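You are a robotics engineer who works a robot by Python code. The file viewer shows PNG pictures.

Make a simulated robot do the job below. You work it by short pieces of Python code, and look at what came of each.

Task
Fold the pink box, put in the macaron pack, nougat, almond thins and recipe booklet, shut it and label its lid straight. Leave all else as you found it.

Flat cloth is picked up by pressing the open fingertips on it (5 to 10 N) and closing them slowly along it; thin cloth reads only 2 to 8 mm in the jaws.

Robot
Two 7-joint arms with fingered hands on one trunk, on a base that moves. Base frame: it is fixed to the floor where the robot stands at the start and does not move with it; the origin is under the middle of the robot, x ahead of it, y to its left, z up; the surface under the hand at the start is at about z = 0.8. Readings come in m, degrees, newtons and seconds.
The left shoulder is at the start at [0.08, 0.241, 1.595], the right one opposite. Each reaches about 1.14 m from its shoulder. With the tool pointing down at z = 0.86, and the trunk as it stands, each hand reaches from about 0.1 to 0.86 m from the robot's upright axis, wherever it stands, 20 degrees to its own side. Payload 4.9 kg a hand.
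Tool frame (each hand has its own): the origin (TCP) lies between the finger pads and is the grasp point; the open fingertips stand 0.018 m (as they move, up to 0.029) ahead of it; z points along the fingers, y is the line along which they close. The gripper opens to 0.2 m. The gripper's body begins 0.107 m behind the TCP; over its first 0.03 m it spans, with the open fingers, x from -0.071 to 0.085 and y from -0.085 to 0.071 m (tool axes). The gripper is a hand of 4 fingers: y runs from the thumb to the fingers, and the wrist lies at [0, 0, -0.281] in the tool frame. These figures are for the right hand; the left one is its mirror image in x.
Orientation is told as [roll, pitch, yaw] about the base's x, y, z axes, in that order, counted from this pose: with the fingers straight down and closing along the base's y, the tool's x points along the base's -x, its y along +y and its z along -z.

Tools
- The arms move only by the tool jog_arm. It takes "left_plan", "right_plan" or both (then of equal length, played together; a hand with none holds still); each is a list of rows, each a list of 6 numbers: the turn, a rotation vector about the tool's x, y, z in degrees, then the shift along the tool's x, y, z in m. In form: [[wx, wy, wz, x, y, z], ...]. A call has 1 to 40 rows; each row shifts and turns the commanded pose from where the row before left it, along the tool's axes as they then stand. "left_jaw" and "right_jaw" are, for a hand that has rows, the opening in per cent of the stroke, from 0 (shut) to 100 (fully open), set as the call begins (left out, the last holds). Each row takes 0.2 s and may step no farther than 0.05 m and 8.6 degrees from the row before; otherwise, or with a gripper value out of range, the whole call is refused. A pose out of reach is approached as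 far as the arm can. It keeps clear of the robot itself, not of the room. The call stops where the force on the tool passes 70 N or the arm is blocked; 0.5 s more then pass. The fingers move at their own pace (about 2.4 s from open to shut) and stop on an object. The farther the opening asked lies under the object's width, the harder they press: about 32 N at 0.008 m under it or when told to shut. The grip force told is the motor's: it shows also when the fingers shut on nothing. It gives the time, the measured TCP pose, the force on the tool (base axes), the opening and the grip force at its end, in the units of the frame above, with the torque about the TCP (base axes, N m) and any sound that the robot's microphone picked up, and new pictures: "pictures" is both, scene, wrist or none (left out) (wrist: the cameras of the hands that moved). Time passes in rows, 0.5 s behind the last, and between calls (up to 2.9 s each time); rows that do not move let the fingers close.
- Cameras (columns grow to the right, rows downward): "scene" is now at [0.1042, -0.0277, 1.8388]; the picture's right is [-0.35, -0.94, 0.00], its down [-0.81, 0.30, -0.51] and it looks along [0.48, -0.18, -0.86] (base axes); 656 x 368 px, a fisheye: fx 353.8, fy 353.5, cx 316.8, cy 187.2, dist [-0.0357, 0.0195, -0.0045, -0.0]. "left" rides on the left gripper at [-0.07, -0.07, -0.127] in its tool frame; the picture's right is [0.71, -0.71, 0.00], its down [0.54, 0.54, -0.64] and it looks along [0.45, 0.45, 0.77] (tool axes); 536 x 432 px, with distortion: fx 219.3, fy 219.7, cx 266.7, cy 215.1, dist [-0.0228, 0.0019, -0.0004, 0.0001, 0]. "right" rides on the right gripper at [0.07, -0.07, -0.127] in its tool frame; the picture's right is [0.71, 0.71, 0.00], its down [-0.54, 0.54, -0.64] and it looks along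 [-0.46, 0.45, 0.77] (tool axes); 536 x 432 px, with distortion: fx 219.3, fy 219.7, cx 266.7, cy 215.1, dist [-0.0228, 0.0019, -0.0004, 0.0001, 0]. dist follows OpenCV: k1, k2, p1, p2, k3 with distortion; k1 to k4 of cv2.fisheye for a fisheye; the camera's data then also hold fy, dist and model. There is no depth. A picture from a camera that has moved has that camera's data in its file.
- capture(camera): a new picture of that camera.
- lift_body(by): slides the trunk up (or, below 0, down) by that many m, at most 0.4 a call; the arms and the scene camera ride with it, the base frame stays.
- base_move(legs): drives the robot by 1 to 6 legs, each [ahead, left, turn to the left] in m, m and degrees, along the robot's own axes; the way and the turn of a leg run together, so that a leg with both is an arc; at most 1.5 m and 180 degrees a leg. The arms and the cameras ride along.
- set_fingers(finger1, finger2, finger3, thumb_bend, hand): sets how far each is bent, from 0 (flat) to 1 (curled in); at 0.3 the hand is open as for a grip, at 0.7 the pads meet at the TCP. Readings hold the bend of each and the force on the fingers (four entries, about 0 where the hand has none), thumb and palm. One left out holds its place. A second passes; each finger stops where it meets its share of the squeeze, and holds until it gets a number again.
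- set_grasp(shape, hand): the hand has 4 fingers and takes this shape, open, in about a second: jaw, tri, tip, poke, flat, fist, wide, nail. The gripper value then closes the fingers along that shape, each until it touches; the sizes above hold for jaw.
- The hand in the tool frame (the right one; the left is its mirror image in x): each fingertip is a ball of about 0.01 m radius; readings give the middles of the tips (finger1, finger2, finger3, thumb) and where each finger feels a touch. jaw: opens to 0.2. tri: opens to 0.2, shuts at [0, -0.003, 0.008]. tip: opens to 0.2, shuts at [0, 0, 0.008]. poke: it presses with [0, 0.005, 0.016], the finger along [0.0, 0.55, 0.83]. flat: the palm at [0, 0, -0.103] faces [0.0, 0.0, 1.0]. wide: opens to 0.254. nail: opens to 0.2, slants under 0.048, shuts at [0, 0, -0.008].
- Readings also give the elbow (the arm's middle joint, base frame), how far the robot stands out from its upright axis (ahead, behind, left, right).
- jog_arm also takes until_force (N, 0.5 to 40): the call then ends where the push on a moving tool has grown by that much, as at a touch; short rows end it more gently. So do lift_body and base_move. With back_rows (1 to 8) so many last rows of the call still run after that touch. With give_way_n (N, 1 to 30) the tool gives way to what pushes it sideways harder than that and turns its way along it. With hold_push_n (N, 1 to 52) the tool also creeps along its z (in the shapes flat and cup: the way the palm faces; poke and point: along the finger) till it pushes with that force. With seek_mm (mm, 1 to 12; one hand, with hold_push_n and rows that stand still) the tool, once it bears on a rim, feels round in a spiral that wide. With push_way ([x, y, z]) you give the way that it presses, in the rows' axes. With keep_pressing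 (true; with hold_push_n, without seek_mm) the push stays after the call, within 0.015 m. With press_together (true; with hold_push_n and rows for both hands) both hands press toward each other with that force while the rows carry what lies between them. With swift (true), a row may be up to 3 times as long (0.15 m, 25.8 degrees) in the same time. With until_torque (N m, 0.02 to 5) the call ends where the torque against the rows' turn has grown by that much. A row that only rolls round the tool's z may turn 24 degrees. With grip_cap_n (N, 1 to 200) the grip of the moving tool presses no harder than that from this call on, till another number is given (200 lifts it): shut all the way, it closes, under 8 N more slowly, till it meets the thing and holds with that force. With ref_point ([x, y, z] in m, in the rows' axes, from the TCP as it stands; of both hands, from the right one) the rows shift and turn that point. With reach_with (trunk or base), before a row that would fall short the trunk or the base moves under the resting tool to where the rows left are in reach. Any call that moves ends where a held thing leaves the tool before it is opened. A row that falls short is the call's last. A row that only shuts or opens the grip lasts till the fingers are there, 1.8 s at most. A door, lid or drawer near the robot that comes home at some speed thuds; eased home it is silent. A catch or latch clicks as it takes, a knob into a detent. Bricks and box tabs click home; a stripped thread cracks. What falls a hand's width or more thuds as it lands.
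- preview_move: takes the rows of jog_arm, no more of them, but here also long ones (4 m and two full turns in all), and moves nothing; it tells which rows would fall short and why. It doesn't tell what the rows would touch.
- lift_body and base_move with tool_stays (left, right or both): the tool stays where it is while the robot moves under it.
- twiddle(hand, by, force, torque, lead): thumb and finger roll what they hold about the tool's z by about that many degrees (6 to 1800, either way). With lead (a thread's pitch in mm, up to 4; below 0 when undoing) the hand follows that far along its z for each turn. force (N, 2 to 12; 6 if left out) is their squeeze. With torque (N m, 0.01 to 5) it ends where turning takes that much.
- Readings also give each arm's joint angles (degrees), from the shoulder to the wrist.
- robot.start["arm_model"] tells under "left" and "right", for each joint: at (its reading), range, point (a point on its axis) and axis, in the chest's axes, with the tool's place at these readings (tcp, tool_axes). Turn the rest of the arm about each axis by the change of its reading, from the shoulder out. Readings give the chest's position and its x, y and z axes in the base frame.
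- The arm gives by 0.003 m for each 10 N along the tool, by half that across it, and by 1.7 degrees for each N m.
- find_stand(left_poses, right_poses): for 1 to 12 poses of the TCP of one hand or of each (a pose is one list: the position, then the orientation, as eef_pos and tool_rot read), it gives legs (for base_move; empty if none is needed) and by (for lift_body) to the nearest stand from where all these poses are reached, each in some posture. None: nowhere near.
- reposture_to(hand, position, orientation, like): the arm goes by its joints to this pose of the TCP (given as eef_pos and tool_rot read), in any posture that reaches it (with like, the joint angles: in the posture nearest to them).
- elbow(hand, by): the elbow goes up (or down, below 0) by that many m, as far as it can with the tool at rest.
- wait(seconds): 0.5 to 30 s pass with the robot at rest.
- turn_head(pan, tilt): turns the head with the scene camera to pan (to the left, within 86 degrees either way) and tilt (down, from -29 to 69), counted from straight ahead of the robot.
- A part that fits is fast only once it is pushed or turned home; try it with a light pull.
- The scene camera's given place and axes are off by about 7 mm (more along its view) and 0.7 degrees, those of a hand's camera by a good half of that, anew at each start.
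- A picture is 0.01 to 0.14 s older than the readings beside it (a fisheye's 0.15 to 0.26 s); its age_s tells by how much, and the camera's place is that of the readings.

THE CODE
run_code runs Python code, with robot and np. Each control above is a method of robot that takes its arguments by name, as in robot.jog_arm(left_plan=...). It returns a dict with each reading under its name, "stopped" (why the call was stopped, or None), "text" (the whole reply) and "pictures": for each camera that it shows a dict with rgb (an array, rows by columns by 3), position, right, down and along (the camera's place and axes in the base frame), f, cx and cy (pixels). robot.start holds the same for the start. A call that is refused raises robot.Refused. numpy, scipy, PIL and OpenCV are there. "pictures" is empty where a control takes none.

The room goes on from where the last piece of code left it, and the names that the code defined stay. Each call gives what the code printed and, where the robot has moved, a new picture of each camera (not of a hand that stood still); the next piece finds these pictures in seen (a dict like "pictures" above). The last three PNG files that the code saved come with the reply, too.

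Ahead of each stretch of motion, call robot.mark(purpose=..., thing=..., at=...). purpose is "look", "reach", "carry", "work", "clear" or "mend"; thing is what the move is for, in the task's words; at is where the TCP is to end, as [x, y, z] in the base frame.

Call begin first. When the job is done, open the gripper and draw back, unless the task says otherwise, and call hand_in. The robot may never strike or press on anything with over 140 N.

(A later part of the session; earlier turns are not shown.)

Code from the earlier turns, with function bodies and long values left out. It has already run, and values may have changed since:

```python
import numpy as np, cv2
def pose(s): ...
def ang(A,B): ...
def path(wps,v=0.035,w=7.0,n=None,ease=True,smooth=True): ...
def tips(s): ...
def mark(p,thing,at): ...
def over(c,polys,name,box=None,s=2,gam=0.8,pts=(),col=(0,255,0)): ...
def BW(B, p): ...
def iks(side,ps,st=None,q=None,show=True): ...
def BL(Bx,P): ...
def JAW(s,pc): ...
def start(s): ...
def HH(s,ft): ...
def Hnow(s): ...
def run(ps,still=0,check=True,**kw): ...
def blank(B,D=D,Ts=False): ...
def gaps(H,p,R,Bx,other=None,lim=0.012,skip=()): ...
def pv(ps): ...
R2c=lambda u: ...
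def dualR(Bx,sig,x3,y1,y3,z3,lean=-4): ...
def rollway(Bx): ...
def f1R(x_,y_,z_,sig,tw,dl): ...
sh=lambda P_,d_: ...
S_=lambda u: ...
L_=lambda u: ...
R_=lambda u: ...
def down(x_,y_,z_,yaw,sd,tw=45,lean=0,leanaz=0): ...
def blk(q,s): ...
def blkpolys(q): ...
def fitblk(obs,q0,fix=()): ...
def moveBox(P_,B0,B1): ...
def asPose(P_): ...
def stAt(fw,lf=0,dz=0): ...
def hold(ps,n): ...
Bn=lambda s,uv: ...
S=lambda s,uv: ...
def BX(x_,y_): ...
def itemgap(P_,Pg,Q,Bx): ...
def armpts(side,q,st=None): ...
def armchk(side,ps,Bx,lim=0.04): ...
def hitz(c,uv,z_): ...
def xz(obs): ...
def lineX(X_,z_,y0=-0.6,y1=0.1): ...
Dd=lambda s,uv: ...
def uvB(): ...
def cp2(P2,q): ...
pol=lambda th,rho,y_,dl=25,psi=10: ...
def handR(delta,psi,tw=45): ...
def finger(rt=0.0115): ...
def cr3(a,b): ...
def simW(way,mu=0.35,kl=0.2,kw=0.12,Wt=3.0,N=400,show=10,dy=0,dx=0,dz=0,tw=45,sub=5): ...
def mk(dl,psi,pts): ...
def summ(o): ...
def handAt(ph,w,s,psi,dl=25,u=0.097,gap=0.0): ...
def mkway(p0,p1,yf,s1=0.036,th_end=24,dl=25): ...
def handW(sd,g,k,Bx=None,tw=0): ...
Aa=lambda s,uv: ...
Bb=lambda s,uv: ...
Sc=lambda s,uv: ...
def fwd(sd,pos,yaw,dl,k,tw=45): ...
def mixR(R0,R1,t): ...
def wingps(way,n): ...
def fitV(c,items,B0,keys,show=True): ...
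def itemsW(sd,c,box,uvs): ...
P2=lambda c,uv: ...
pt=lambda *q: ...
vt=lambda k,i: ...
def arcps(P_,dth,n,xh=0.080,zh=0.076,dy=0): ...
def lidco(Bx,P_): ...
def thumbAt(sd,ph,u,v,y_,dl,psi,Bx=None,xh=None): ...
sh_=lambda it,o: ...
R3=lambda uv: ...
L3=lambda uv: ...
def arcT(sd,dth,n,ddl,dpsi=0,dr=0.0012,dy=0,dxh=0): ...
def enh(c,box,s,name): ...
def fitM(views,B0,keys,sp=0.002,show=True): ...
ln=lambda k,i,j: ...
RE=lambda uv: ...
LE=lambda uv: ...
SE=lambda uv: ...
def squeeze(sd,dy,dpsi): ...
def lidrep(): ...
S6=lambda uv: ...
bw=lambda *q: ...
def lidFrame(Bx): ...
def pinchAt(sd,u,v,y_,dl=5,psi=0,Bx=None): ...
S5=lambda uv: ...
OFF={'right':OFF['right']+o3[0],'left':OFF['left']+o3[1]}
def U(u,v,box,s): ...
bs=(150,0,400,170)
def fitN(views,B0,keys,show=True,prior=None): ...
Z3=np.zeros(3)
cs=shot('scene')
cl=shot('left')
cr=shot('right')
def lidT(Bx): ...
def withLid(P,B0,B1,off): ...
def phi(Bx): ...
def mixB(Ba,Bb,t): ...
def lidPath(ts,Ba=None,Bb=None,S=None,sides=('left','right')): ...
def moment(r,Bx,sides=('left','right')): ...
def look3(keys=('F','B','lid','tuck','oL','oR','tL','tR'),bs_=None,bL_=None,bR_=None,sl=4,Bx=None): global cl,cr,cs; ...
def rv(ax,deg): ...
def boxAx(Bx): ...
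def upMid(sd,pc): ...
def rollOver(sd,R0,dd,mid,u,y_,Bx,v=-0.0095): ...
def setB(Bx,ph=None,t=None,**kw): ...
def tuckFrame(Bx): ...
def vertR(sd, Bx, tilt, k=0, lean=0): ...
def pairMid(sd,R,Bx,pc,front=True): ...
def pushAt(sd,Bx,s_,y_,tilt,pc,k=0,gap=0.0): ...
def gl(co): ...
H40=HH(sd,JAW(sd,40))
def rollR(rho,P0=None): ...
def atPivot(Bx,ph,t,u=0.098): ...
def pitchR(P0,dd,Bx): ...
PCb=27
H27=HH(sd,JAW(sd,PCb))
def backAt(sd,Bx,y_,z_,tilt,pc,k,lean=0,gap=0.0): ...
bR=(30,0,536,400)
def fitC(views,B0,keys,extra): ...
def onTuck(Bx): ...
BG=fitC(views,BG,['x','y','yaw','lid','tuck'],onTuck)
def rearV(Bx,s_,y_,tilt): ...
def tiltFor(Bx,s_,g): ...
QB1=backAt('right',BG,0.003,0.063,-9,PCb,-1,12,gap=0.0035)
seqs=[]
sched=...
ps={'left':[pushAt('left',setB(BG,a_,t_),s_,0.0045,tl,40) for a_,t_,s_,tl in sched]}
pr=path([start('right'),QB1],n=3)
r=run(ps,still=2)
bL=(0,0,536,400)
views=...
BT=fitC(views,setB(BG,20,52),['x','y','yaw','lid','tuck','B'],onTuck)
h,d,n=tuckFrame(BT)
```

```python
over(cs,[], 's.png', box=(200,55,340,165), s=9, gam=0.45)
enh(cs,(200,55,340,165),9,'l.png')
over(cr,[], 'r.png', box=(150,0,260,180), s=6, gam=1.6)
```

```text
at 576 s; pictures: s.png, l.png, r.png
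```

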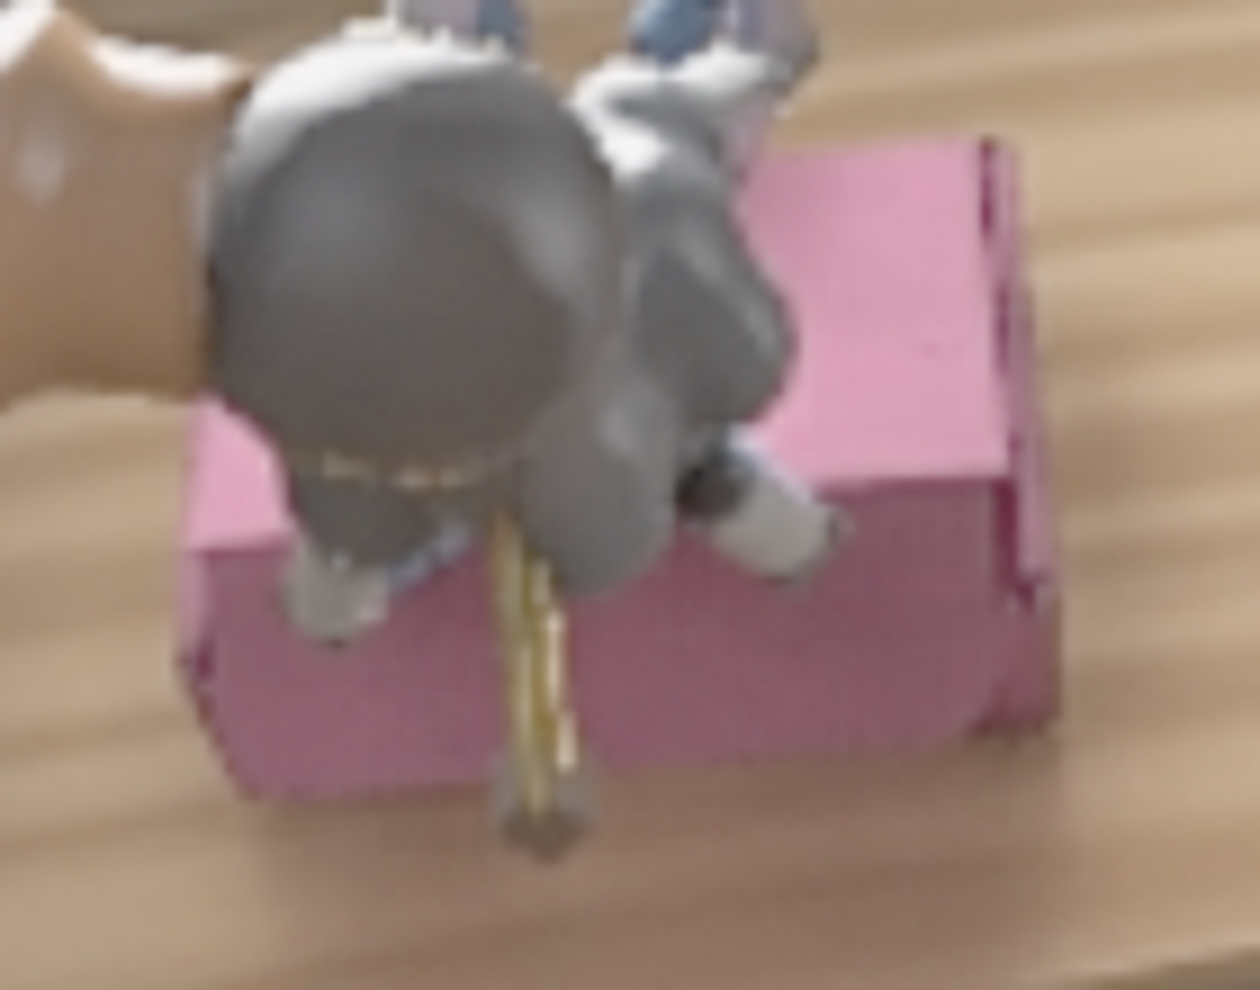

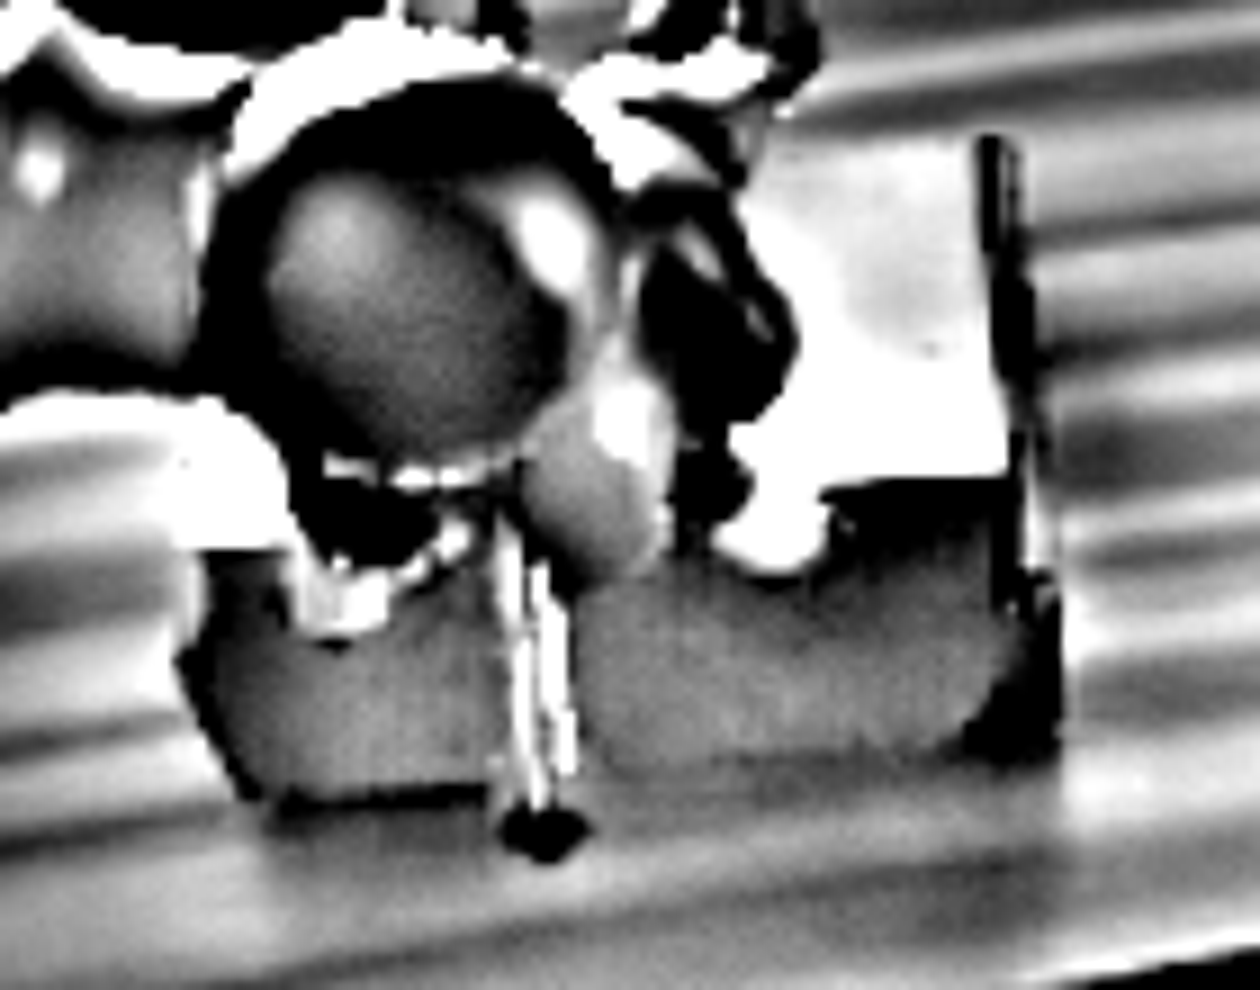

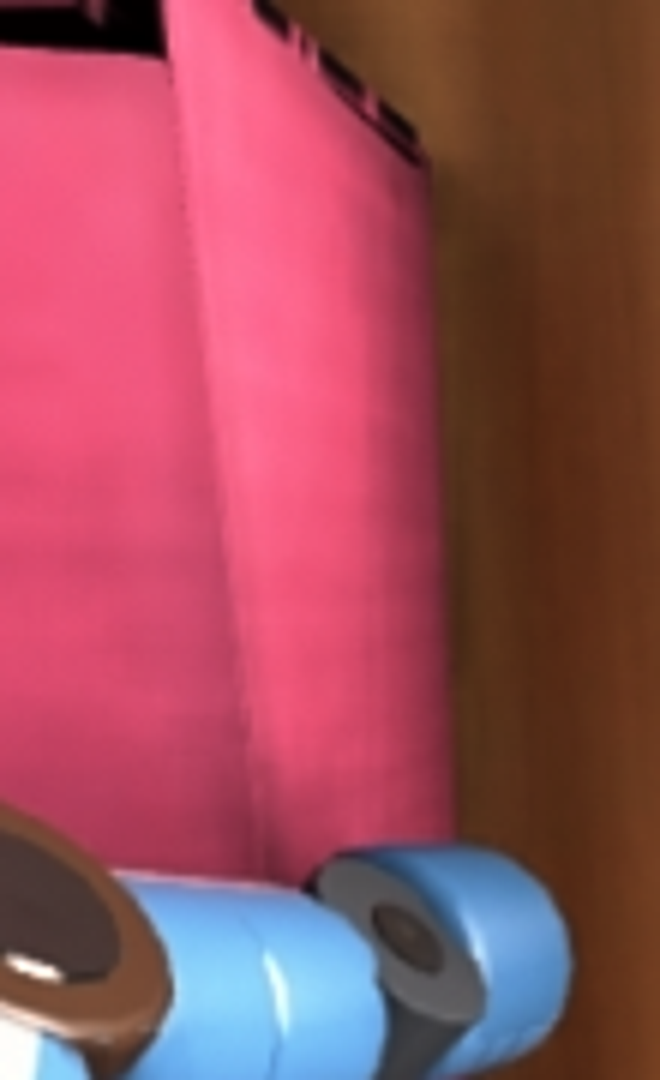

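```python
b9=(200,55,340,165); bl=blank(BT); print(np.round([BL(BT,p_) for p_ in bl['oR']],3).tolist())
views=[(cs,Z3,1.0,[('v','lid',1,U(1006,472,b9,9)),('v','lid',2,U(190,548,b9,9)),('v','lid',0,U(980,142,b9,9)),('l','tuck',2,3,U(400,790,b9,9)),('l','tuck',2,3,U(850,755,b9,9)),('v','base',0,U(1058,720,b9,9)),('v','oL',1,U(178,650,b9,9)),('v','oR',2,U(1016,142,b9,9))]),
 (cr,OFF['right'],0.5,[('v','base',2,U(383,52,bR,2)),('l','base',2,3,U(398,250,bR,2)),('l','lid',0,3,U(300,60,bR,2)),('l','lid',0,3,U(322,250,bR,2)),('l','lid',2,3,U(100,9,bR,2))]),
 (cl,OFF['left'],0.3,[('l','tuck',0,1,U(88,110,bL,2)),('l','tuck',0,1,U(168,245,bL,2)),('l','tuck',4,5,U(930,110,bL,2)),('l','tuck',4,5,U(865,236,bL,2)),('l','lid',1,2,U(520,280,bL,2)),('l','lid',0,3,U(520,367,bL,2))])]
BT=fitC(views,BT,['x','y','yaw','lid','tuck','B'],lambda b_:[])
h,d,n=tuckFrame(BT)
print('left tips (s,n,y)',np.round([[ (t_-OFF['left']-h)@d,(t_-OFF['left']-h)@n,BL(BT,t_-OFF['left'])[1]] for t_ in tips('left')],4).tolist())
print('left tips box',np.round([BL(BT,t_-OFF['left']) for t_ in tips('left')],4).tolist())
print('right tips',np.round([BL(BT,t_-OFF['right']) for t_ in tips('right')],4).tolist())
print('tuck tip',np.round(BL(BT,h+0.071*d),4),'corner',np.round(BL(BT,h),4))
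for pc in (40,55,70,85):
    nm,C,rad=HH('left',JAW('left',pc)); i=[j for j,a_ in enumerate(nm) if a_=='f1']
    print(pc,np.round(C[i][:,[0,2]],3).tolist(),np.round(rad[i],3).tolist())
```

```text
[[-0.079, -0.124, 0.0], [-0.079, -0.124, 0.077], [0.079, -0.124, 0.077], [0.079, -0.124, 0.0]]
{'x': 0.1806, 'y': -0.1244, 'yaw': -7.3206, 'lid': 78.0251, 'tuck': 35.1339, 'B': 88.3896} phi 13.6
[-2.3 -0.5 -0.5  0.2 -3.3 -0.7 -0.8 -1.7 -1.3 -1.9 -1.3  0.2 -2.  -0.7
  0.  -0.2 -1.7  0.8  0.9 -5.4 -1.7 -2.1  1.8  0.1 -0.3 -0.5]
left tips (s,n,y) [[-0.0066, 0.0115, -0.0355], [-0.0758, 0.0261, -0.0323], [-0.0739, 0.0274, 0.0384], [-0.0045, 0.0134, 0.036]]
left tips box [[-0.0668, -0.0355, 0.1257], [-0.0077, -0.0323, 0.1647], [-0.01, 0.0384, 0.1652], [-0.0694, 0.036, 0.1267]]
right tips [[0.1574, 0.0327, 0.0591], [0.1567, -0.0192, 0.0495], [0.1042, -0.0218, 0.0567], [0.1054, 0.03, 0.0683]]
tuck tip [-0.1347 -0.      0.0865] corner [-0.0686 -0.      0.1126]
40 [[-0.059, -0.11], [-0.063, -0.098], [-0.068, -0.087], [-0.072, -0.075], [-0.076, -0.064], [-0.081, -0.052], [-0.075, -0.043], [-0.07, -0.035], [-0.064, -0.026], [-0.058, -0.018], [-0.056, -0.009], [-0.053, -0.001]] [0.014, 0.014, 0.014, 0.014, 0.014, 0.012, 0.012, 0.012, 0.012, 0.012, 0.012, 0.012]
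55 [[-0.059, -0.11], [-0.065, -0.099], [-0.071, -0.088], [-0.077, -0.077], [-0.083, -0.066], [-0.088, -0.055], [-0.084, -0.046], [-0.08, -0.037], [-0.075, -0.028], [-0.071, -0.018], [-0.069, -0.01], [-0.067, -0.001]] [0.014, 0.014, 0.014, 0.014, 0.014, 0.012, 0.012, 0.012, 0.012, 0.012, 0.012, 0.012]
70 [[-0.059, -0.11], [-0.066, -0.1], [-0.073, -0.089], [-0.08, -0.079], [-0.087, -0.069], [-0.094, -0.059], [-0.091, -0.049], [-0.088, -0.039], [-0.086, -0.029], [-0.083, -0.019], [-0.082, -0.01], [-0.081, -0.001]] [0.014, 0.014, 0.014, 0.014, 0.014, 0.012, 0.012, 0.012, 0.012, 0.012, 0.012, 0.012]
85 [[-0.059, -0.11], [-0.066, -0.1], [-0.074, -0.09], [-0.081, -0.08], [-0.088, -0.07], [-0.096, -0.06], [-0.096, -0.05], [-0.096, -0.039], [-0.096, -0.029], [-0.095, -0.019], [-0.095, -0.01], [-0.095, -0.001]] [0.014, 0.014, 0.014, 0.014, 0.014, 0.012, 0.012, 0.012, 0.012, 0.012, 0.012, 0.012]
at 576 s; pictures: none, as the robot has not moved
```

```python
from scipy.optimize import brentq
PCc=64; SP=(0.01+0.001*PCc)*2**.5; RB=0.0118; H64=HH('left',JAW('left',PCc))
def xz(Bx,P): q_=BL(Bx,P); return np.array([q_[0],q_[2]])
def roof(Bx):
    h_,d_,n_=tuckFrame(Bx); return xz(Bx,lidFrame(Bx)[0]),xz(Bx,h_),xz(Bx,h_+0.071*d_)
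def segd(P,a,b):
    t_=np.clip((P-a)@(b-a)/((b-a)@(b-a)),0,1); return np.linalg.norm(P-a-t_*(b-a))
def latv(tl): return np.array([np.cos(np.radians(tl)),np.sin(np.radians(tl))])
def tiltOn(Bx,Fc,g=0.0):
    a,b,c=roof(Bx); f_=lambda tl: min(segd(Fc+SP*latv(tl),a,b),segd(Fc+SP*latv(tl),b,c))-RB-g
    tl=70.
    while f_(tl)>0 and tl>-40: tl-=0.5
    return brentq(f_,tl,tl+0.5)
def hook(Bx,e,gap=0.0,g=0.0):
    tip=roof(Bx)[2]; tl=15
    for _ in range(8):
        la=latv(tl+6); ax=np.array([la[1],-la[0]]); Fc=tip-(RB+gap)*la+e*ax; tl=tiltOn(Bx,Fc,g)
    return Fc,tl
def frontAt(Bx,Fc,tl,y_=0.0,pc=None):
    pc=pc or PCc; R=vertR('left',Bx,tl); P=BW(Bx,np.array([Fc[0],y_,Fc[1]])).ravel()
    return (P+OFF['left']-R@pairMid('left',R,Bx,pc),R)
def rearAt(Bx,Rc,tl,y_=0.0): return frontAt(Bx,Rc-SP*latv(tl),tl,y_)
BH=setB(BT,34,35); Fc,tl=hook(BH,0.011,0.011); Rc=Fc+SP*latv(tl); print(np.round(roof(BH),3).tolist(),Fc.round(4),round(tl,1),Rc.round(4))
for ph,t_,e in ((34,35,0.011),(34,50,0.011),(34,65,0.010),(35,80,0.007),(35,90,0.004),(35,98,0.002)):
    Bx=setB(BT,ph,t_); F_,tl_=hook(Bx,e); R_c=F_+SP*latv(tl_); print(ph,t_,F_.round(4),round(tl_,1),'rear u',round(np.linalg.norm(R_c-roof(Bx)[0]),3),'tip',roof(Bx)[2].round(3))
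pa,Ra=start('left'); q1=rearAt(BH,Rc,-5); q2=rearAt(BH,Rc,tl)
pl=path([(pa,Ra),q1],n=7)+path([q1,q2],n=3)
for j,q in enumerate(pl):
    pc=min(PCc,40+8.3*(j+1)); ft=np.array(JAW('left',pc)); T_=q[0]+ft@q[1].T-OFF['left']; print(j,xz(BT,T_[0]).round(3),xz(BT,T_[1]).round(3))
print(pv({'left':pl})); iks('left',pl)
PRn=pose('right'); print(gaps(H64,q1[0]-OFF['left'],q1[1],BH,other=(Hnow('right'),PRn[0]-OFF['right'],PRn[1]),lim=0.04))
```

```text
[[0.081, 0.076], [-0.047, 0.162], [-0.118, 0.161]] [-0.1354  0.1432] 13.7 [-0.0337  0.168 ]
34 35 [-0.1267  0.1479] 7.0 rear u 0.134 tip [-0.118  0.161]
34 50 [-0.1213  0.1281] 17.6 rear u 0.132 tip [-0.115  0.143]
34 65 [-0.1121  0.1111] 26.4 rear u 0.128 tip [-0.108  0.126]
35 80 [-0.1007  0.1019] 30.4 rear u 0.12 tip [-0.095  0.114]
35 90 [-0.0929  0.0963] 30.6 rear u 0.111 tip [-0.086  0.107]
35 98 [-0.0859  0.0931] 28.8 rear u 0.101 tip [-0.077  0.101]
0 [-0.077  0.125] [-0.005  0.166]
1 [-0.091  0.13 ] [-0.005  0.169]
2 [-0.107  0.139] [-0.007  0.17 ]
3 [-0.117  0.15 ] [-0.014  0.17 ]
4 [-0.127  0.162] [-0.022  0.169]
5 [-0.134  0.172] [-0.03   0.168]
6 [-0.138  0.177] [-0.034  0.168]
7 [-0.138  0.166] [-0.033  0.168]
8 [-0.137  0.154] [-0.033  0.168]
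9 [-0.135  0.143] [-0.034  0.168]
every row is in reach
left ik [  28.   91. -112.  120.   64.  -71.   47.] err 0.0
{'lid:f2': -1, 'lid:f3': -1, 'tuck:f1': 13, 'tuck:f2': 1, 'tuck:f3': 1, 'tuck:th': 13}
at 576 s; pictures: scene
```

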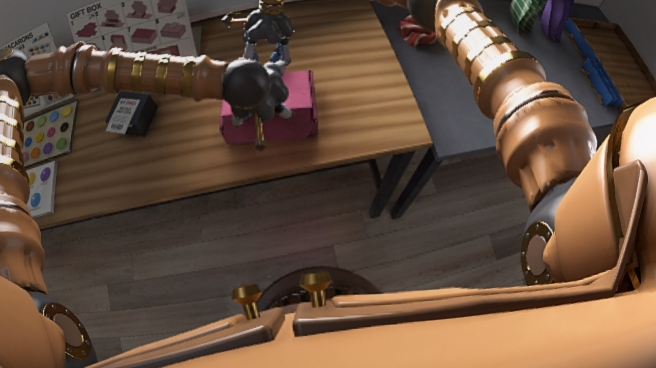

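```python
qm=frontAt(BH,np.array([-0.1405,0.153]),9)
pl=path([(pa,Ra),qm],n=6,ease=True)+path([qm,q2],n=2,ease=False)
mark('mend','tuck flap of the lid: hook its edge after the fingertips slid',q2[0])
r=run({'left':pl},still=2,left_jaw=PCc)
moment(r,BH,('left',)); print(r['right_force'])
look3(keys=('F','B','lid','tuck','oL','oR','tL','tR'),sl=2,Bx=BH)
```

```text
err left [ 0.7 -0.9  0.5] 0.3
t 579.0 stopped: None
  left [ 0.0973 -0.1138  0.1693] F(table) [0.3 0.2 0.6] w 0.1283 ff [0.0, 0.1, 0.4, 0.1, 0.0, 0.1] q [29, 89, -110, 122, 64, -73, 46]
    left_touch : [None, None, [0.0754, -0.0057, 0.0191], None]
   left f(u,y,v) [ 0.06  0.23 -0.67] T(u,y,v) [-0.03 -0.01 -0.01] ff [0.0, 0.1, 0.4, 0.1, 0.0, 0.1]
  M about hinge 0.117 F table [0.35 0.19 0.59]
[-0.4, -0.6, -0.1]
at 579 s; pictures: scene, left, s.png, l.png, r.png
```

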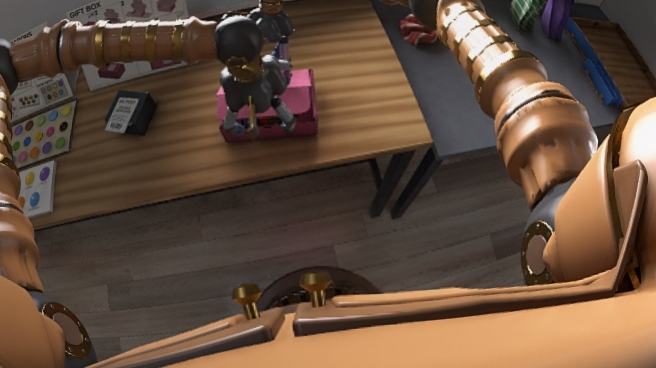

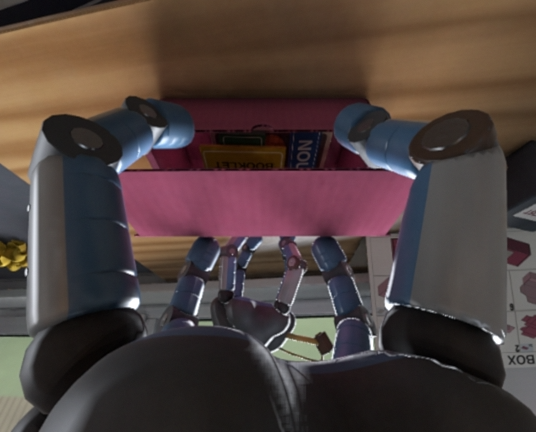

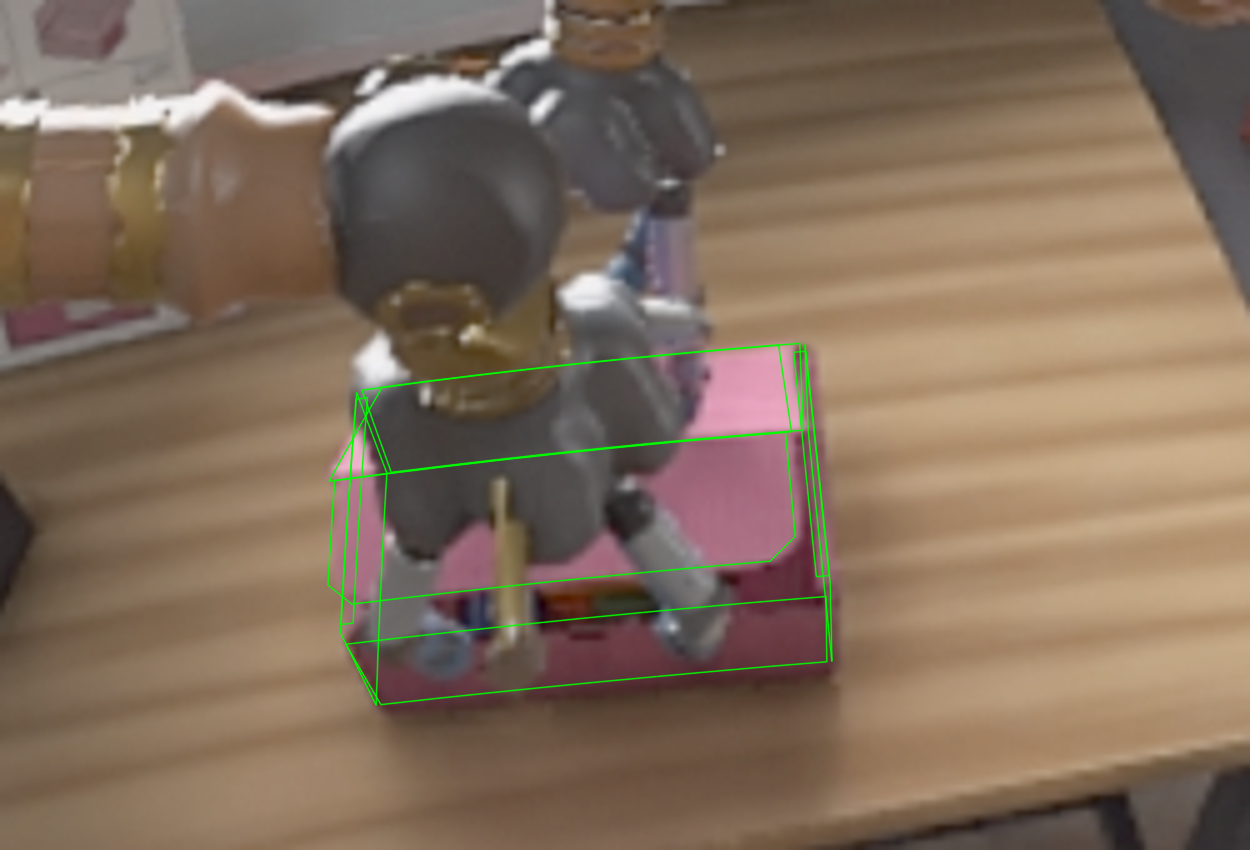

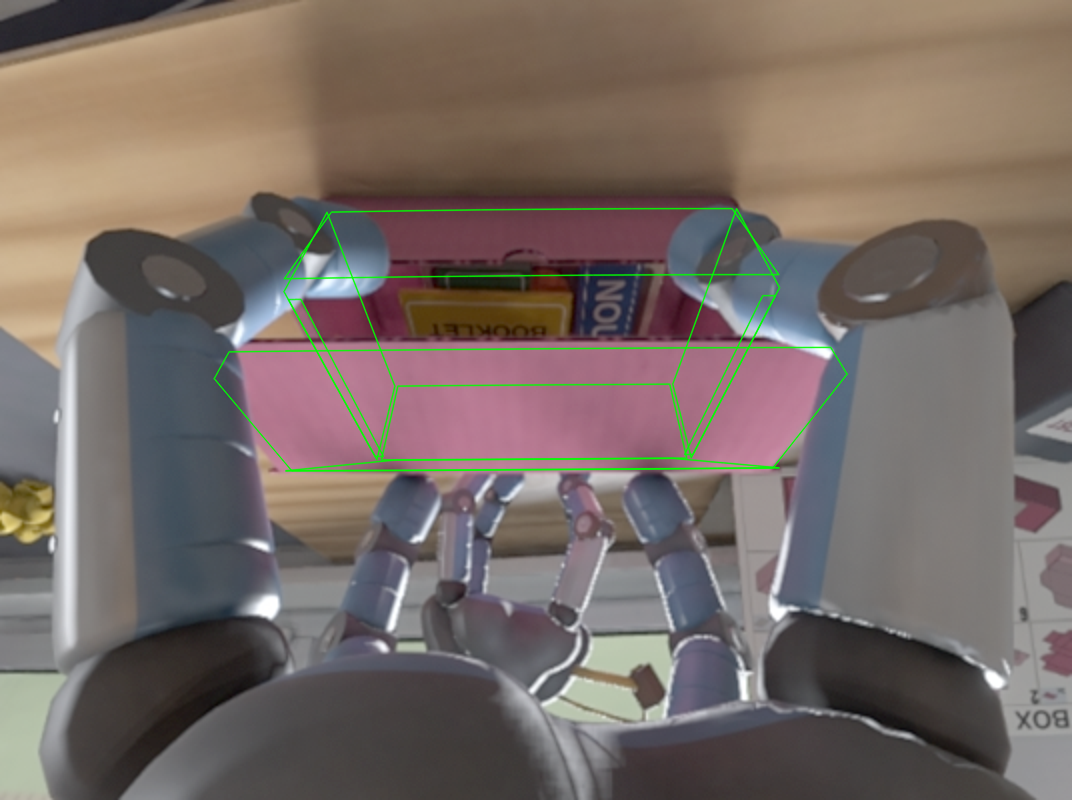

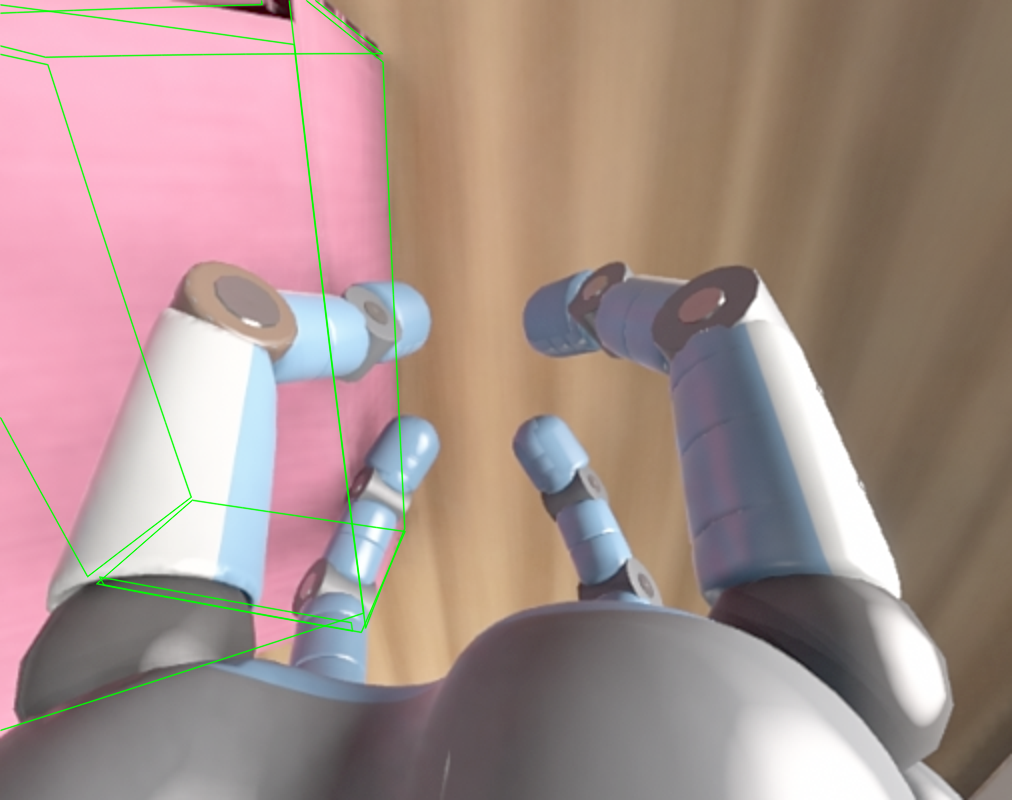

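```python
def onLid(Bx):
    T_=lidco(Bx,tips('left')-OFF['left'])[0]; return [1000*(-max(T_[1,1],T_[2,1])-0.0118)]
views=[(cs,Z3,0.6,[('v','base',1,U(382,708,bs,5)),('v','base',0,U(832,672,bs,5)),('v','lid',1,U(802,432,bs,5)),('v','lid',2,U(332,480,bs,5))]),
 (cr,OFF['right'],0.2,[('v','base',2,U(380,52,bR,2)),('l','base',2,3,U(395,250,bR,2)),('l','lid',0,3,U(297,60,bR,2)),('l','lid',0,3,U(320,250,bR,2))]),
 (cl,OFF['left'],0.8,[('l','F',0,3,U(400,197,bL,2)),('l','F',0,3,U(650,196,bL,2)),('l','F',1,2,U(440,263,bL,2)),('l','F',1,2,U(620,262,bL,2)),('l','tuck',2,3,U(300,341,bL,2)),('l','tuck',2,3,U(760,341,bL,2)),('l','lid',1,2,U(400,472,bL,2)),('l','lid',1,2,U(700,469,bL,2))])]
BH=fitC(views,BH,['x','y','yaw','lid','tuck','B','F'],onLid)
print('left tips box',np.round([BL(BH,t_-OFF['left']) for t_ in tips('left')],4).tolist())
print('right tips',np.round([BL(BH,t_-OFF['right']) for t_ in tips('right')],4).tolist())
print(np.round(roof(BH),4).tolist(), 'F top',np.round(BL(BH,blank(BH)['F'][1]),4))
PRn=pose('right'); print(gaps(Hnow('right'),PRn[0]-OFF['right'],PRn[1],BH,lim=0.02))
```

```text
{'x': 0.1736, 'y': -0.1255, 'yaw': -7.7713, 'lid': 61.941, 'tuck': 39.0884, 'B': 83.6378, 'F': 85.0305} phi 34.4
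[-0.5  0.7  0.4  0.1 -0.9 -0.1 -0.  -0.2 -1.2  0.9 -1.7 -0.1  0.2 -0.5
 -0.7  0.2 -0.1 -0.2  0.1  0.6 -0.4 -0.6]
left tips box [[-0.1275, -0.0519, 0.1433], [-0.0254, -0.0519, 0.1667], [-0.0269, 0.0537, 0.1693], [-0.1281, 0.0519, 0.1438]]
right tips [[0.1638, 0.0364, 0.0586], [0.1634, -0.0155, 0.049], [0.1127, -0.0181, 0.0578], [0.1118, 0.0334, 0.0678]]
[[0.0873, 0.076], [-0.0397, 0.163], [-0.1104, 0.1572]] F top [-0.0854 -0.1214  0.076 ]
{'B:f3': 10, 'B:th': 10, 'lid:f3': 10, 'lid:th': 10}
at 579 s; pictures: none, as the robot has not moved
```

```python
pl=[]; 
for ph,t_,e,gp in ((34.4,43,0.012,0.004),(34.4,50,0.012,0.001),(34.4,59,0.011,0),(34.5,68,0.010,0),(34.7,77,0.008,0),(35,85,0.005,0),(35,91,0.002,0),(35,94,0.000,0)):
    Bx=setB(BH,ph,t_); F_,tl_=hook(Bx,e,gp); R_c=F_+SP*latv(tl_); q=frontAt(Bx,F_,tl_); pl.append(q)
    print(ph,t_,F_.round(4),round(tl_,1),'rear u',round(np.linalg.norm(R_c-roof(Bx)[0]),3),'tip',roof(Bx)[2].round(3),gaps(H64,q[0]-OFF['left'],q[1],Bx,lim=0.012,skip=('wL','wR')))
print(np.round((pl[0][0]-start('left')[0])*1000,1)); iks('left',pl)
mark('work','tuck flap of the lid',pl[-1][0])
r=run({'left':pl},still=2)
BT=Bx; moment(r,BT,('left',)); print(r['right_force'], r['right_finger forces'])
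look3(keys=('F','B','lid','tuck','oL','oR','tL','tR'),sl=2,Bx=BT)
```

```text
34.4 43 [-0.1202  0.1355] 15.5 rear u 0.138 tip [-0.11   0.152] {'lid:f2': -1, 'lid:f3': -1, 'tuck:f1': 3, 'tuck:f2': 7, 'tuck:f3': 7, 'tuck:th': 3}
34.4 50 [-0.1148  0.1277] 18.4 rear u 0.133 tip [-0.108  0.144] {'lid:f2': -1, 'lid:f3': -1, 'tuck:f1': 0, 'tuck:f2': 10, 'tuck:f3': 10, 'tuck:th': 0}
34.4 59 [-0.1092  0.1182] 23.0 rear u 0.13 tip [-0.104  0.133] {'lid:f2': -1, 'lid:f3': -1, 'tuck:f1': -1, 'tuck:f2': 12, 'tuck:f3': 12, 'tuck:th': -1}
34.5 68 [-0.1031  0.1092] 27.4 rear u 0.127 tip [-0.099  0.124] {'lid:f2': -1, 'lid:f3': -1, 'tuck:f1': -1, 'tuck:th': -1}
34.7 77 [-0.0966  0.1025] 30.2 rear u 0.122 tip [-0.092  0.116] {'lid:f2': -1, 'lid:f3': -1, 'tuck:f1': -1, 'tuck:th': -1}
35 85 [-0.0909  0.0989] 30.6 rear u 0.116 tip [-0.084  0.11 ] {'F:f1': 11, 'F:th': 11, 'lid:f2': -1, 'lid:f3': -1, 'tuck:f1': 0, 'tuck:th': 0}
35 91 [-0.0869  0.097 ] 29.6 rear u 0.111 tip [-0.078  0.106] {'F:f1': 8, 'F:th': 8, 'lid:f2': -1, 'lid:f3': -1, 'tuck:f1': -1, 'tuck:th': -1}
35 94 [-0.0851  0.0968] 28.5 rear u 0.107 tip [-0.075  0.104] {'F:f1': 8, 'F:th': 8, 'lid:f2': -1, 'lid:f3': -1, 'tuck:f1': -1, 'tuck:th': -1}
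[ 6.3 -2.8 -6.7]
left ik [  28.   86. -117.  122.   41.  -73.   56.] err 0.0001
  err left [-0.7  0.   0.1] 0.5
t 581.2 stopped: None
  left [ 0.1322 -0.1192  0.1343] F(table) [-0.3 -0.2  0.7] w 0.129 ff [0.1, 0.7, 0.2, 0.1, 0.1, 0.1] q [28, 85, -117, 122, 40, -74, 56]
    left_touch : [None, [-0.0061, 0.0692, 0.0121], None, None]
   left f(u,y,v) [ 0.64 -0.24 -0.42] T(u,y,v) [ 0.01 -0.02  0.05] ff [0.1, 0.7, 0.2, 0.1, 0.1, 0.1]
  M about hinge 0.053 F table [-0.32 -0.2   0.71]
[-1.0, -0.5, -0.3] [0.0, 0.0, 0.0, 0.0, 0.0, 0.0]
at 581 s; pictures: scene, left, s.png, l.png, r.png
```

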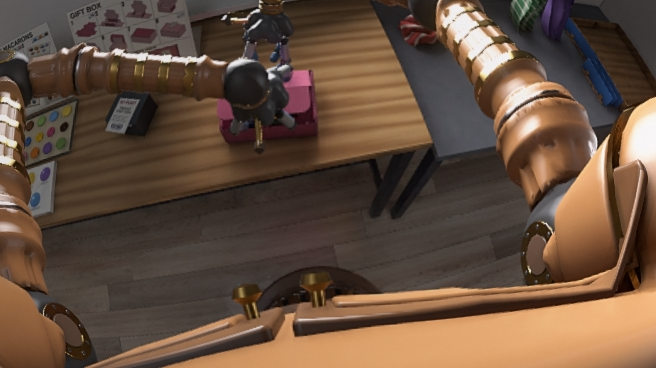

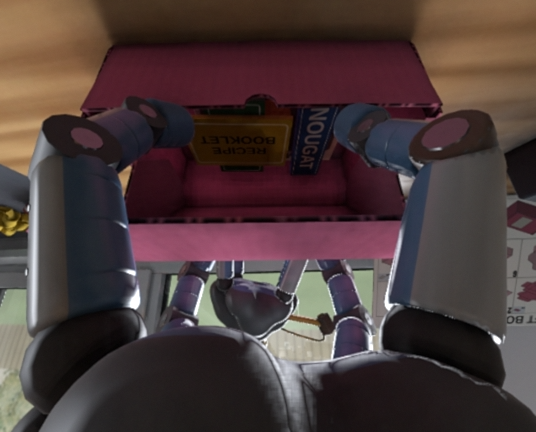

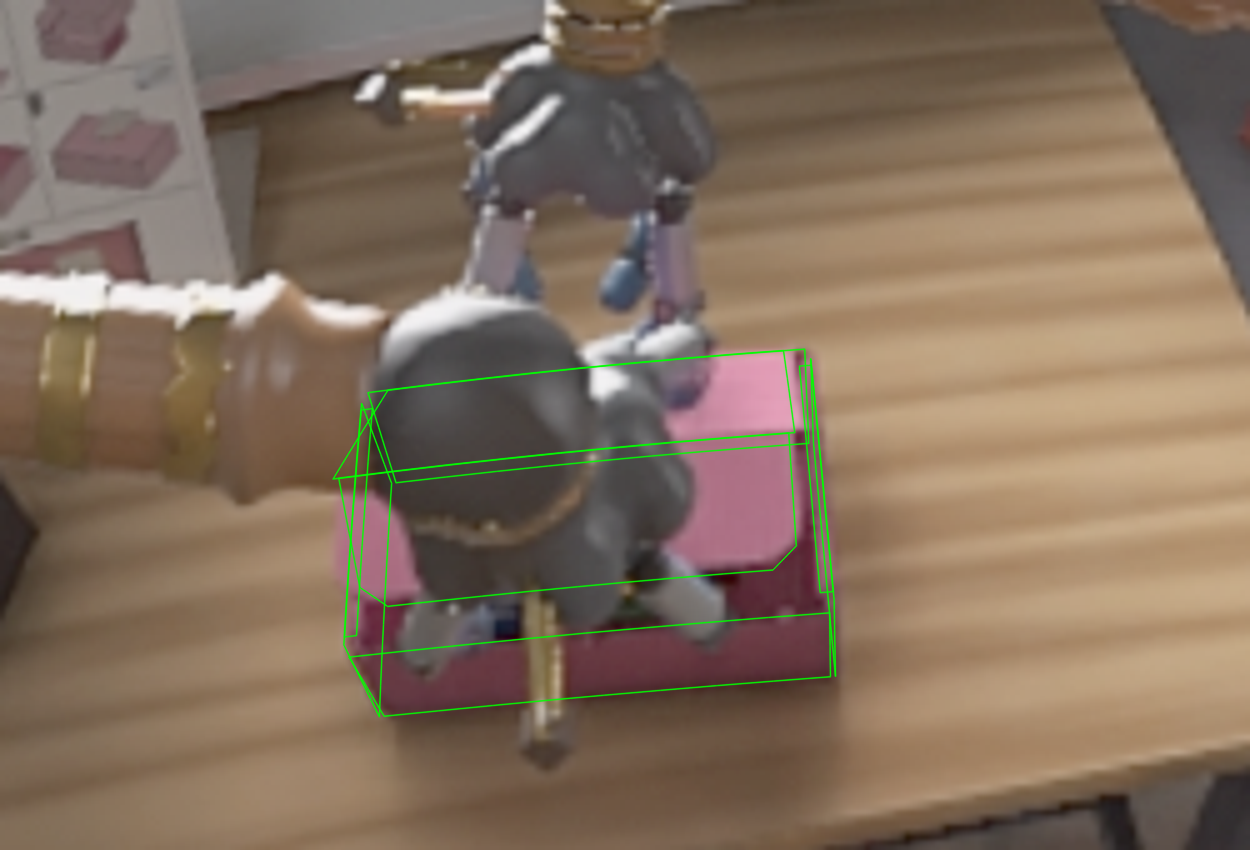

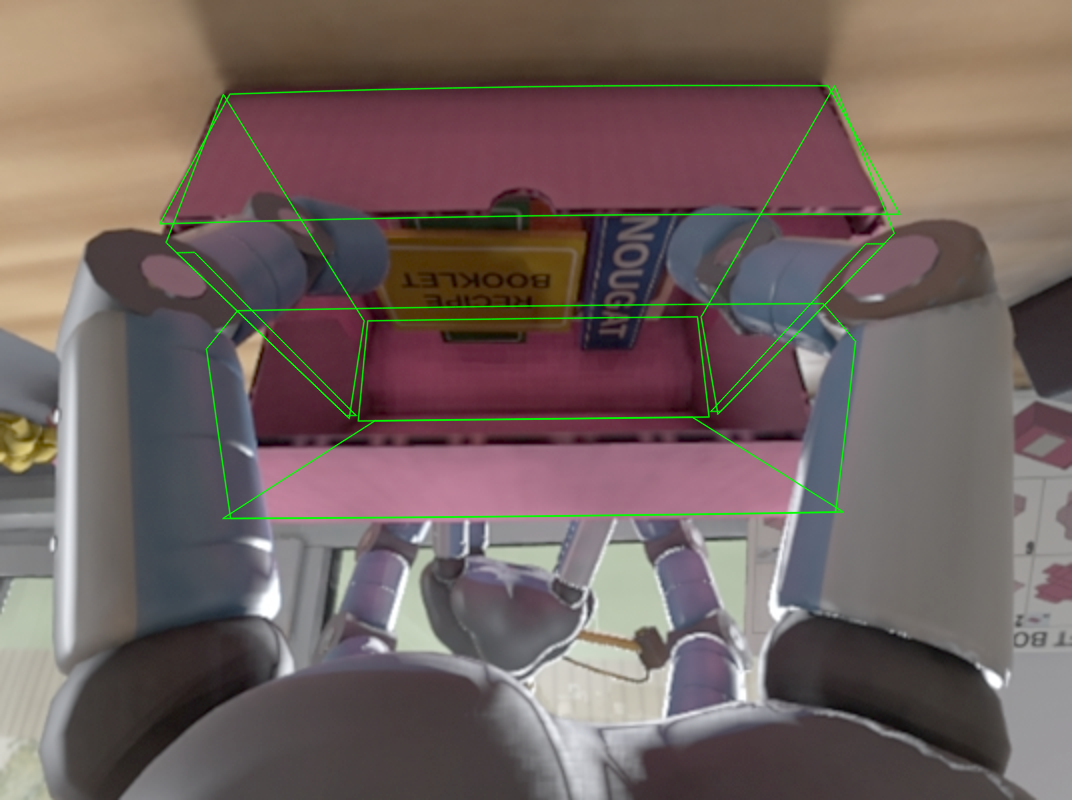

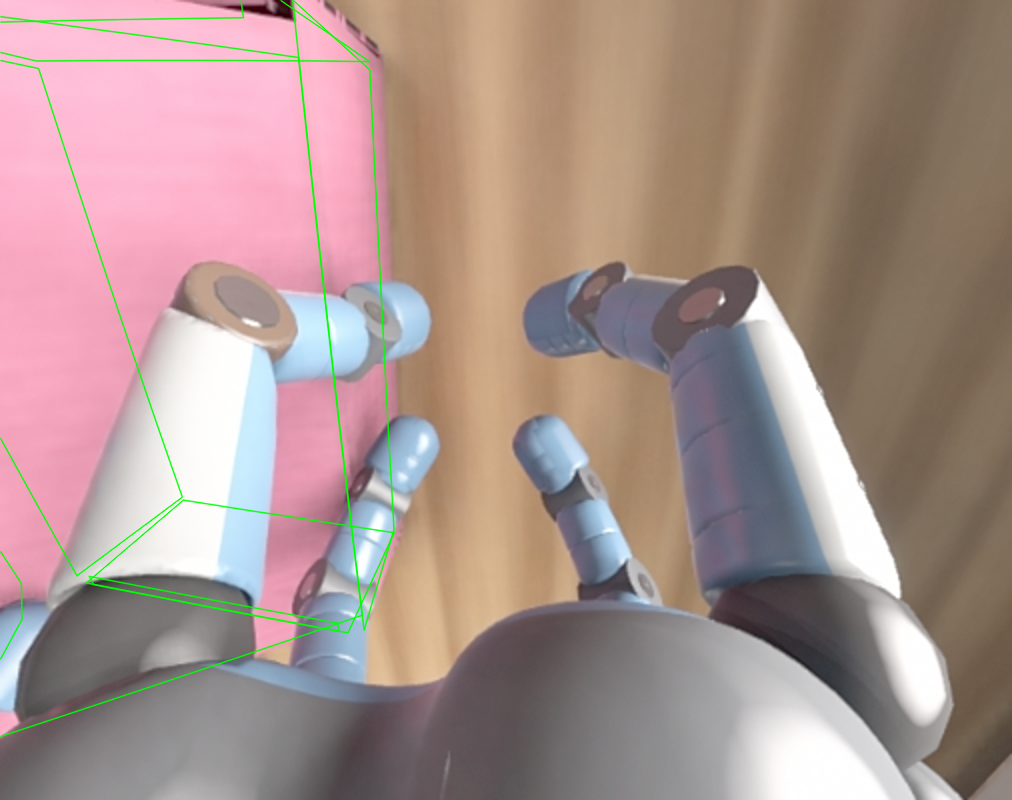

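```python
views=[(cs,Z3,0.4,[('v','base',1,U(382,712,bs,5)),('v','base',0,U(833,675,bs,5)),('v','lid',1,U(802,432,bs,5)),('l','tuck',2,3,U(730,570,bs,5))]),
 (cl,OFF['left'],1.0,[('v','F',0,U(229,94,bL,2)),('v','F',3,U(826,86,bL,2)),('v','F',1,U(162,220,bL,2)),('v','F',2,U(885,210,bL,2)),('l','F',1,2,U(450,215,bL,2)),('l','F',1,2,U(620,212,bL,2)),('l','tuck',2,3,U(300,441,bL,2)),('l','tuck',2,3,U(760,435,bL,2)),('l','lid',1,2,U(400,521,bL,2)),('l','lid',1,2,U(700,517,bL,2)),('l','lid',0,3,U(520,418,bL,2))])]
BH=fitC(views,BH,['x','y','yaw','lid','tuck','B','F'],onLid)
print('left tips box',np.round([BL(BH,t_-OFF['left']) for t_ in tips('left')],4).tolist())
print(np.round(roof(BH),4).tolist(), 'F top',np.round(BL(BH,blank(BH)['F'][1]),4))
print(gaps(Hnow('right'),PRn[0]-OFF['right'],PRn[1],BH,lim=0.02))
circ=[]
for t_ in tips('left'):
    v_=t_-np.array(cl['position']); v_/=np.linalg.norm(v_); a_=np.cross(v_,[0,0,1]); a_/=np.linalg.norm(a_); b_=np.cross(v_,a_)
    circ.append(np.array([t_+0.01*(np.cos(w_)*a_+np.sin(w_)*b_) for w_ in np.linspace(0,2*np.pi,16,endpoint=False)]))
bl=blank(BH)
over(cl,[bl[k]+OFF['left'] for k in ('F','B','lid','tuck')]+circ,'l.png',box=(60,20,480,300),s=3,gam=0.5)
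```

```text
{'x': 0.1739, 'y': -0.1269, 'yaw': -7.7496, 'lid': 58.8812, 'tuck': 39.1915, 'B': 85.5413, 'F': 84.8339} phi 35.6
[-0.1  0.3  0.4 -0.  -0.4 -0.  -0.1 -1.1  0.5 -1.3  0.2 -3.   2.   4.9
  2.1 -1.1 -1.5  0.2 -0.2  0.2 -0.2  0.1 -1.2]
left tips box [[-0.0857, -0.0506, 0.0956], [0.0065, -0.0516, 0.1452], [0.0048, 0.0541, 0.1484], [-0.086, 0.0531, 0.097]]
[[0.0847, 0.0763], [-0.0404, 0.1658], [-0.1113, 0.1613]] F top [-0.0857 -0.1214  0.076 ]
{'B:f3': 12, 'B:th': 12, 'lid:f3': 12, 'lid:th': 12}
at 581 s; pictures: l.png
```

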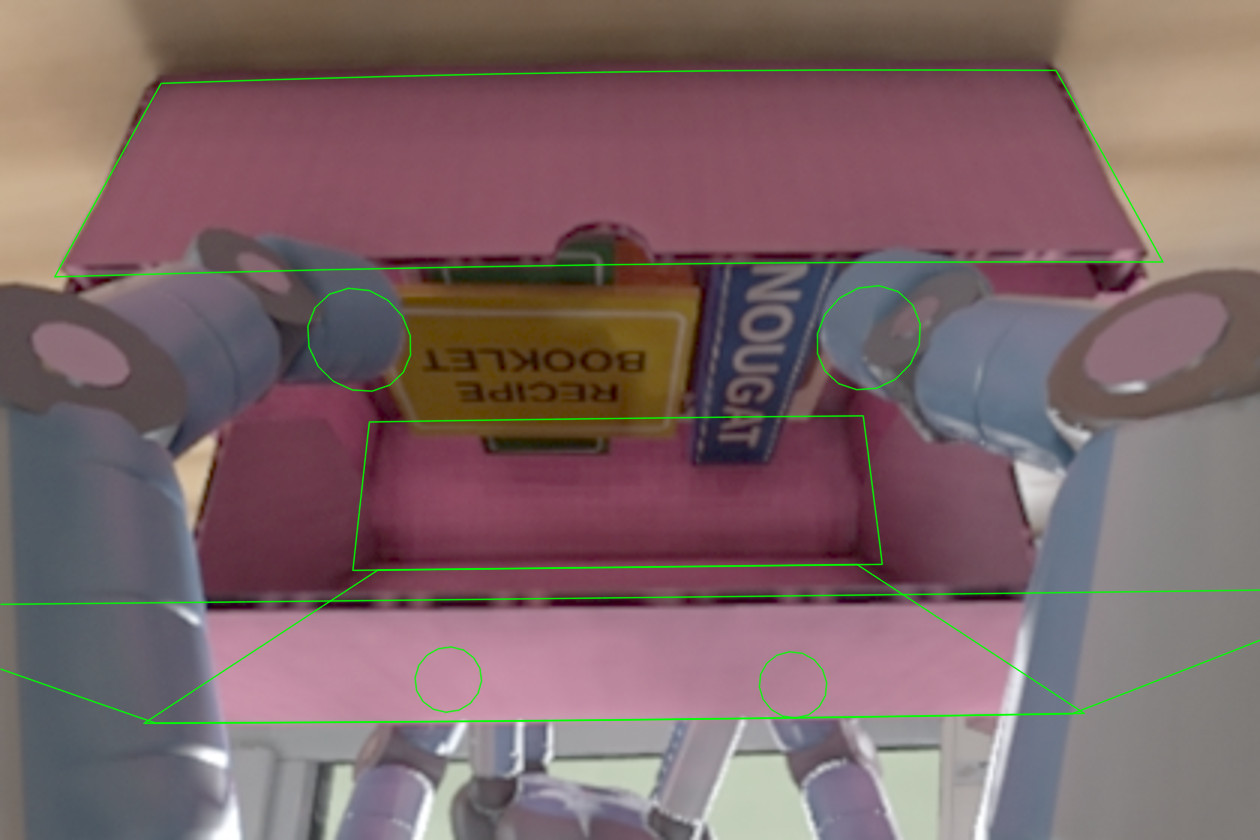

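```python
BH=setB(BH,35,39.2)
def edgeC(Bx,nu,gap=0.0):
    return roof(Bx)[2]+(0.0113+gap)*np.array([-np.cos(np.radians(nu)),np.sin(np.radians(nu))])
tip=roof(BH)[2]; print(tip)
Fs=[np.array(x_) for x_ in ((-0.091,0.099),(-0.102,0.109),(-0.114,0.123),(-0.124,0.138),(-0.129,0.153),(-0.127,0.166))]+[edgeC(BH,47,0.003)]
pl=[frontAt(BH,F_,tiltOn(BH,F_)) for F_ in Fs]
print([round(tiltOn(BH,F_),1) for F_ in Fs])
for t_,nu in ((42,47),(48,45),(54,42),(57,41)):
    Bx=setB(BH,35,t_); F_=edgeC(Bx,nu); tl_=tiltOn(Bx,F_,0.001); pl.append(frontAt(Bx,F_,tl_)); print(t_,F_.round(4),round(tl_,1))
for q in pl[:7]: print(gaps(H64,q[0]-OFF['left'],q[1],BH,lim=0.008,skip=('lid',)))
print([round(ang(a_[1],b_[1]),1) for a_,b_ in zip([start('left')]+pl[:-1],pl)])
```

```text
[-0.1122  0.1593]
[28.9, 26.6, 21.7, 15.6, 8.1, -0.2, -4.1]
42 [-0.1195  0.1641] -1.4
48 [-0.1185  0.1565] 2.4
54 [-0.1169  0.1489] 6.2
57 [-0.1157  0.1453] 7.9
{}
{}
{'tuck:f1': 6, 'tuck:th': 6}
{'tuck:f1': 6, 'tuck:f2': 5, 'tuck:f3': 5, 'tuck:th': 6}
{'tuck:f1': 5, 'tuck:f2': 3, 'tuck:f3': 3, 'tuck:th': 5}
{'tuck:f1': 3, 'tuck:f2': 6, 'tuck:f3': 6, 'tuck:th': 3}
{'tuck:f1': 1, 'tuck:th': 1}
[np.float64(0.3), np.float64(2.3), np.float64(4.9), np.float64(6.1), np.float64(7.5), np.float64(8.3), np.float64(3.9), np.float64(2.8), np.float64(3.8), np.float64(3.7), np.float64(1.7)]
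at 581 s; pictures: none, as the robot has not moved
```

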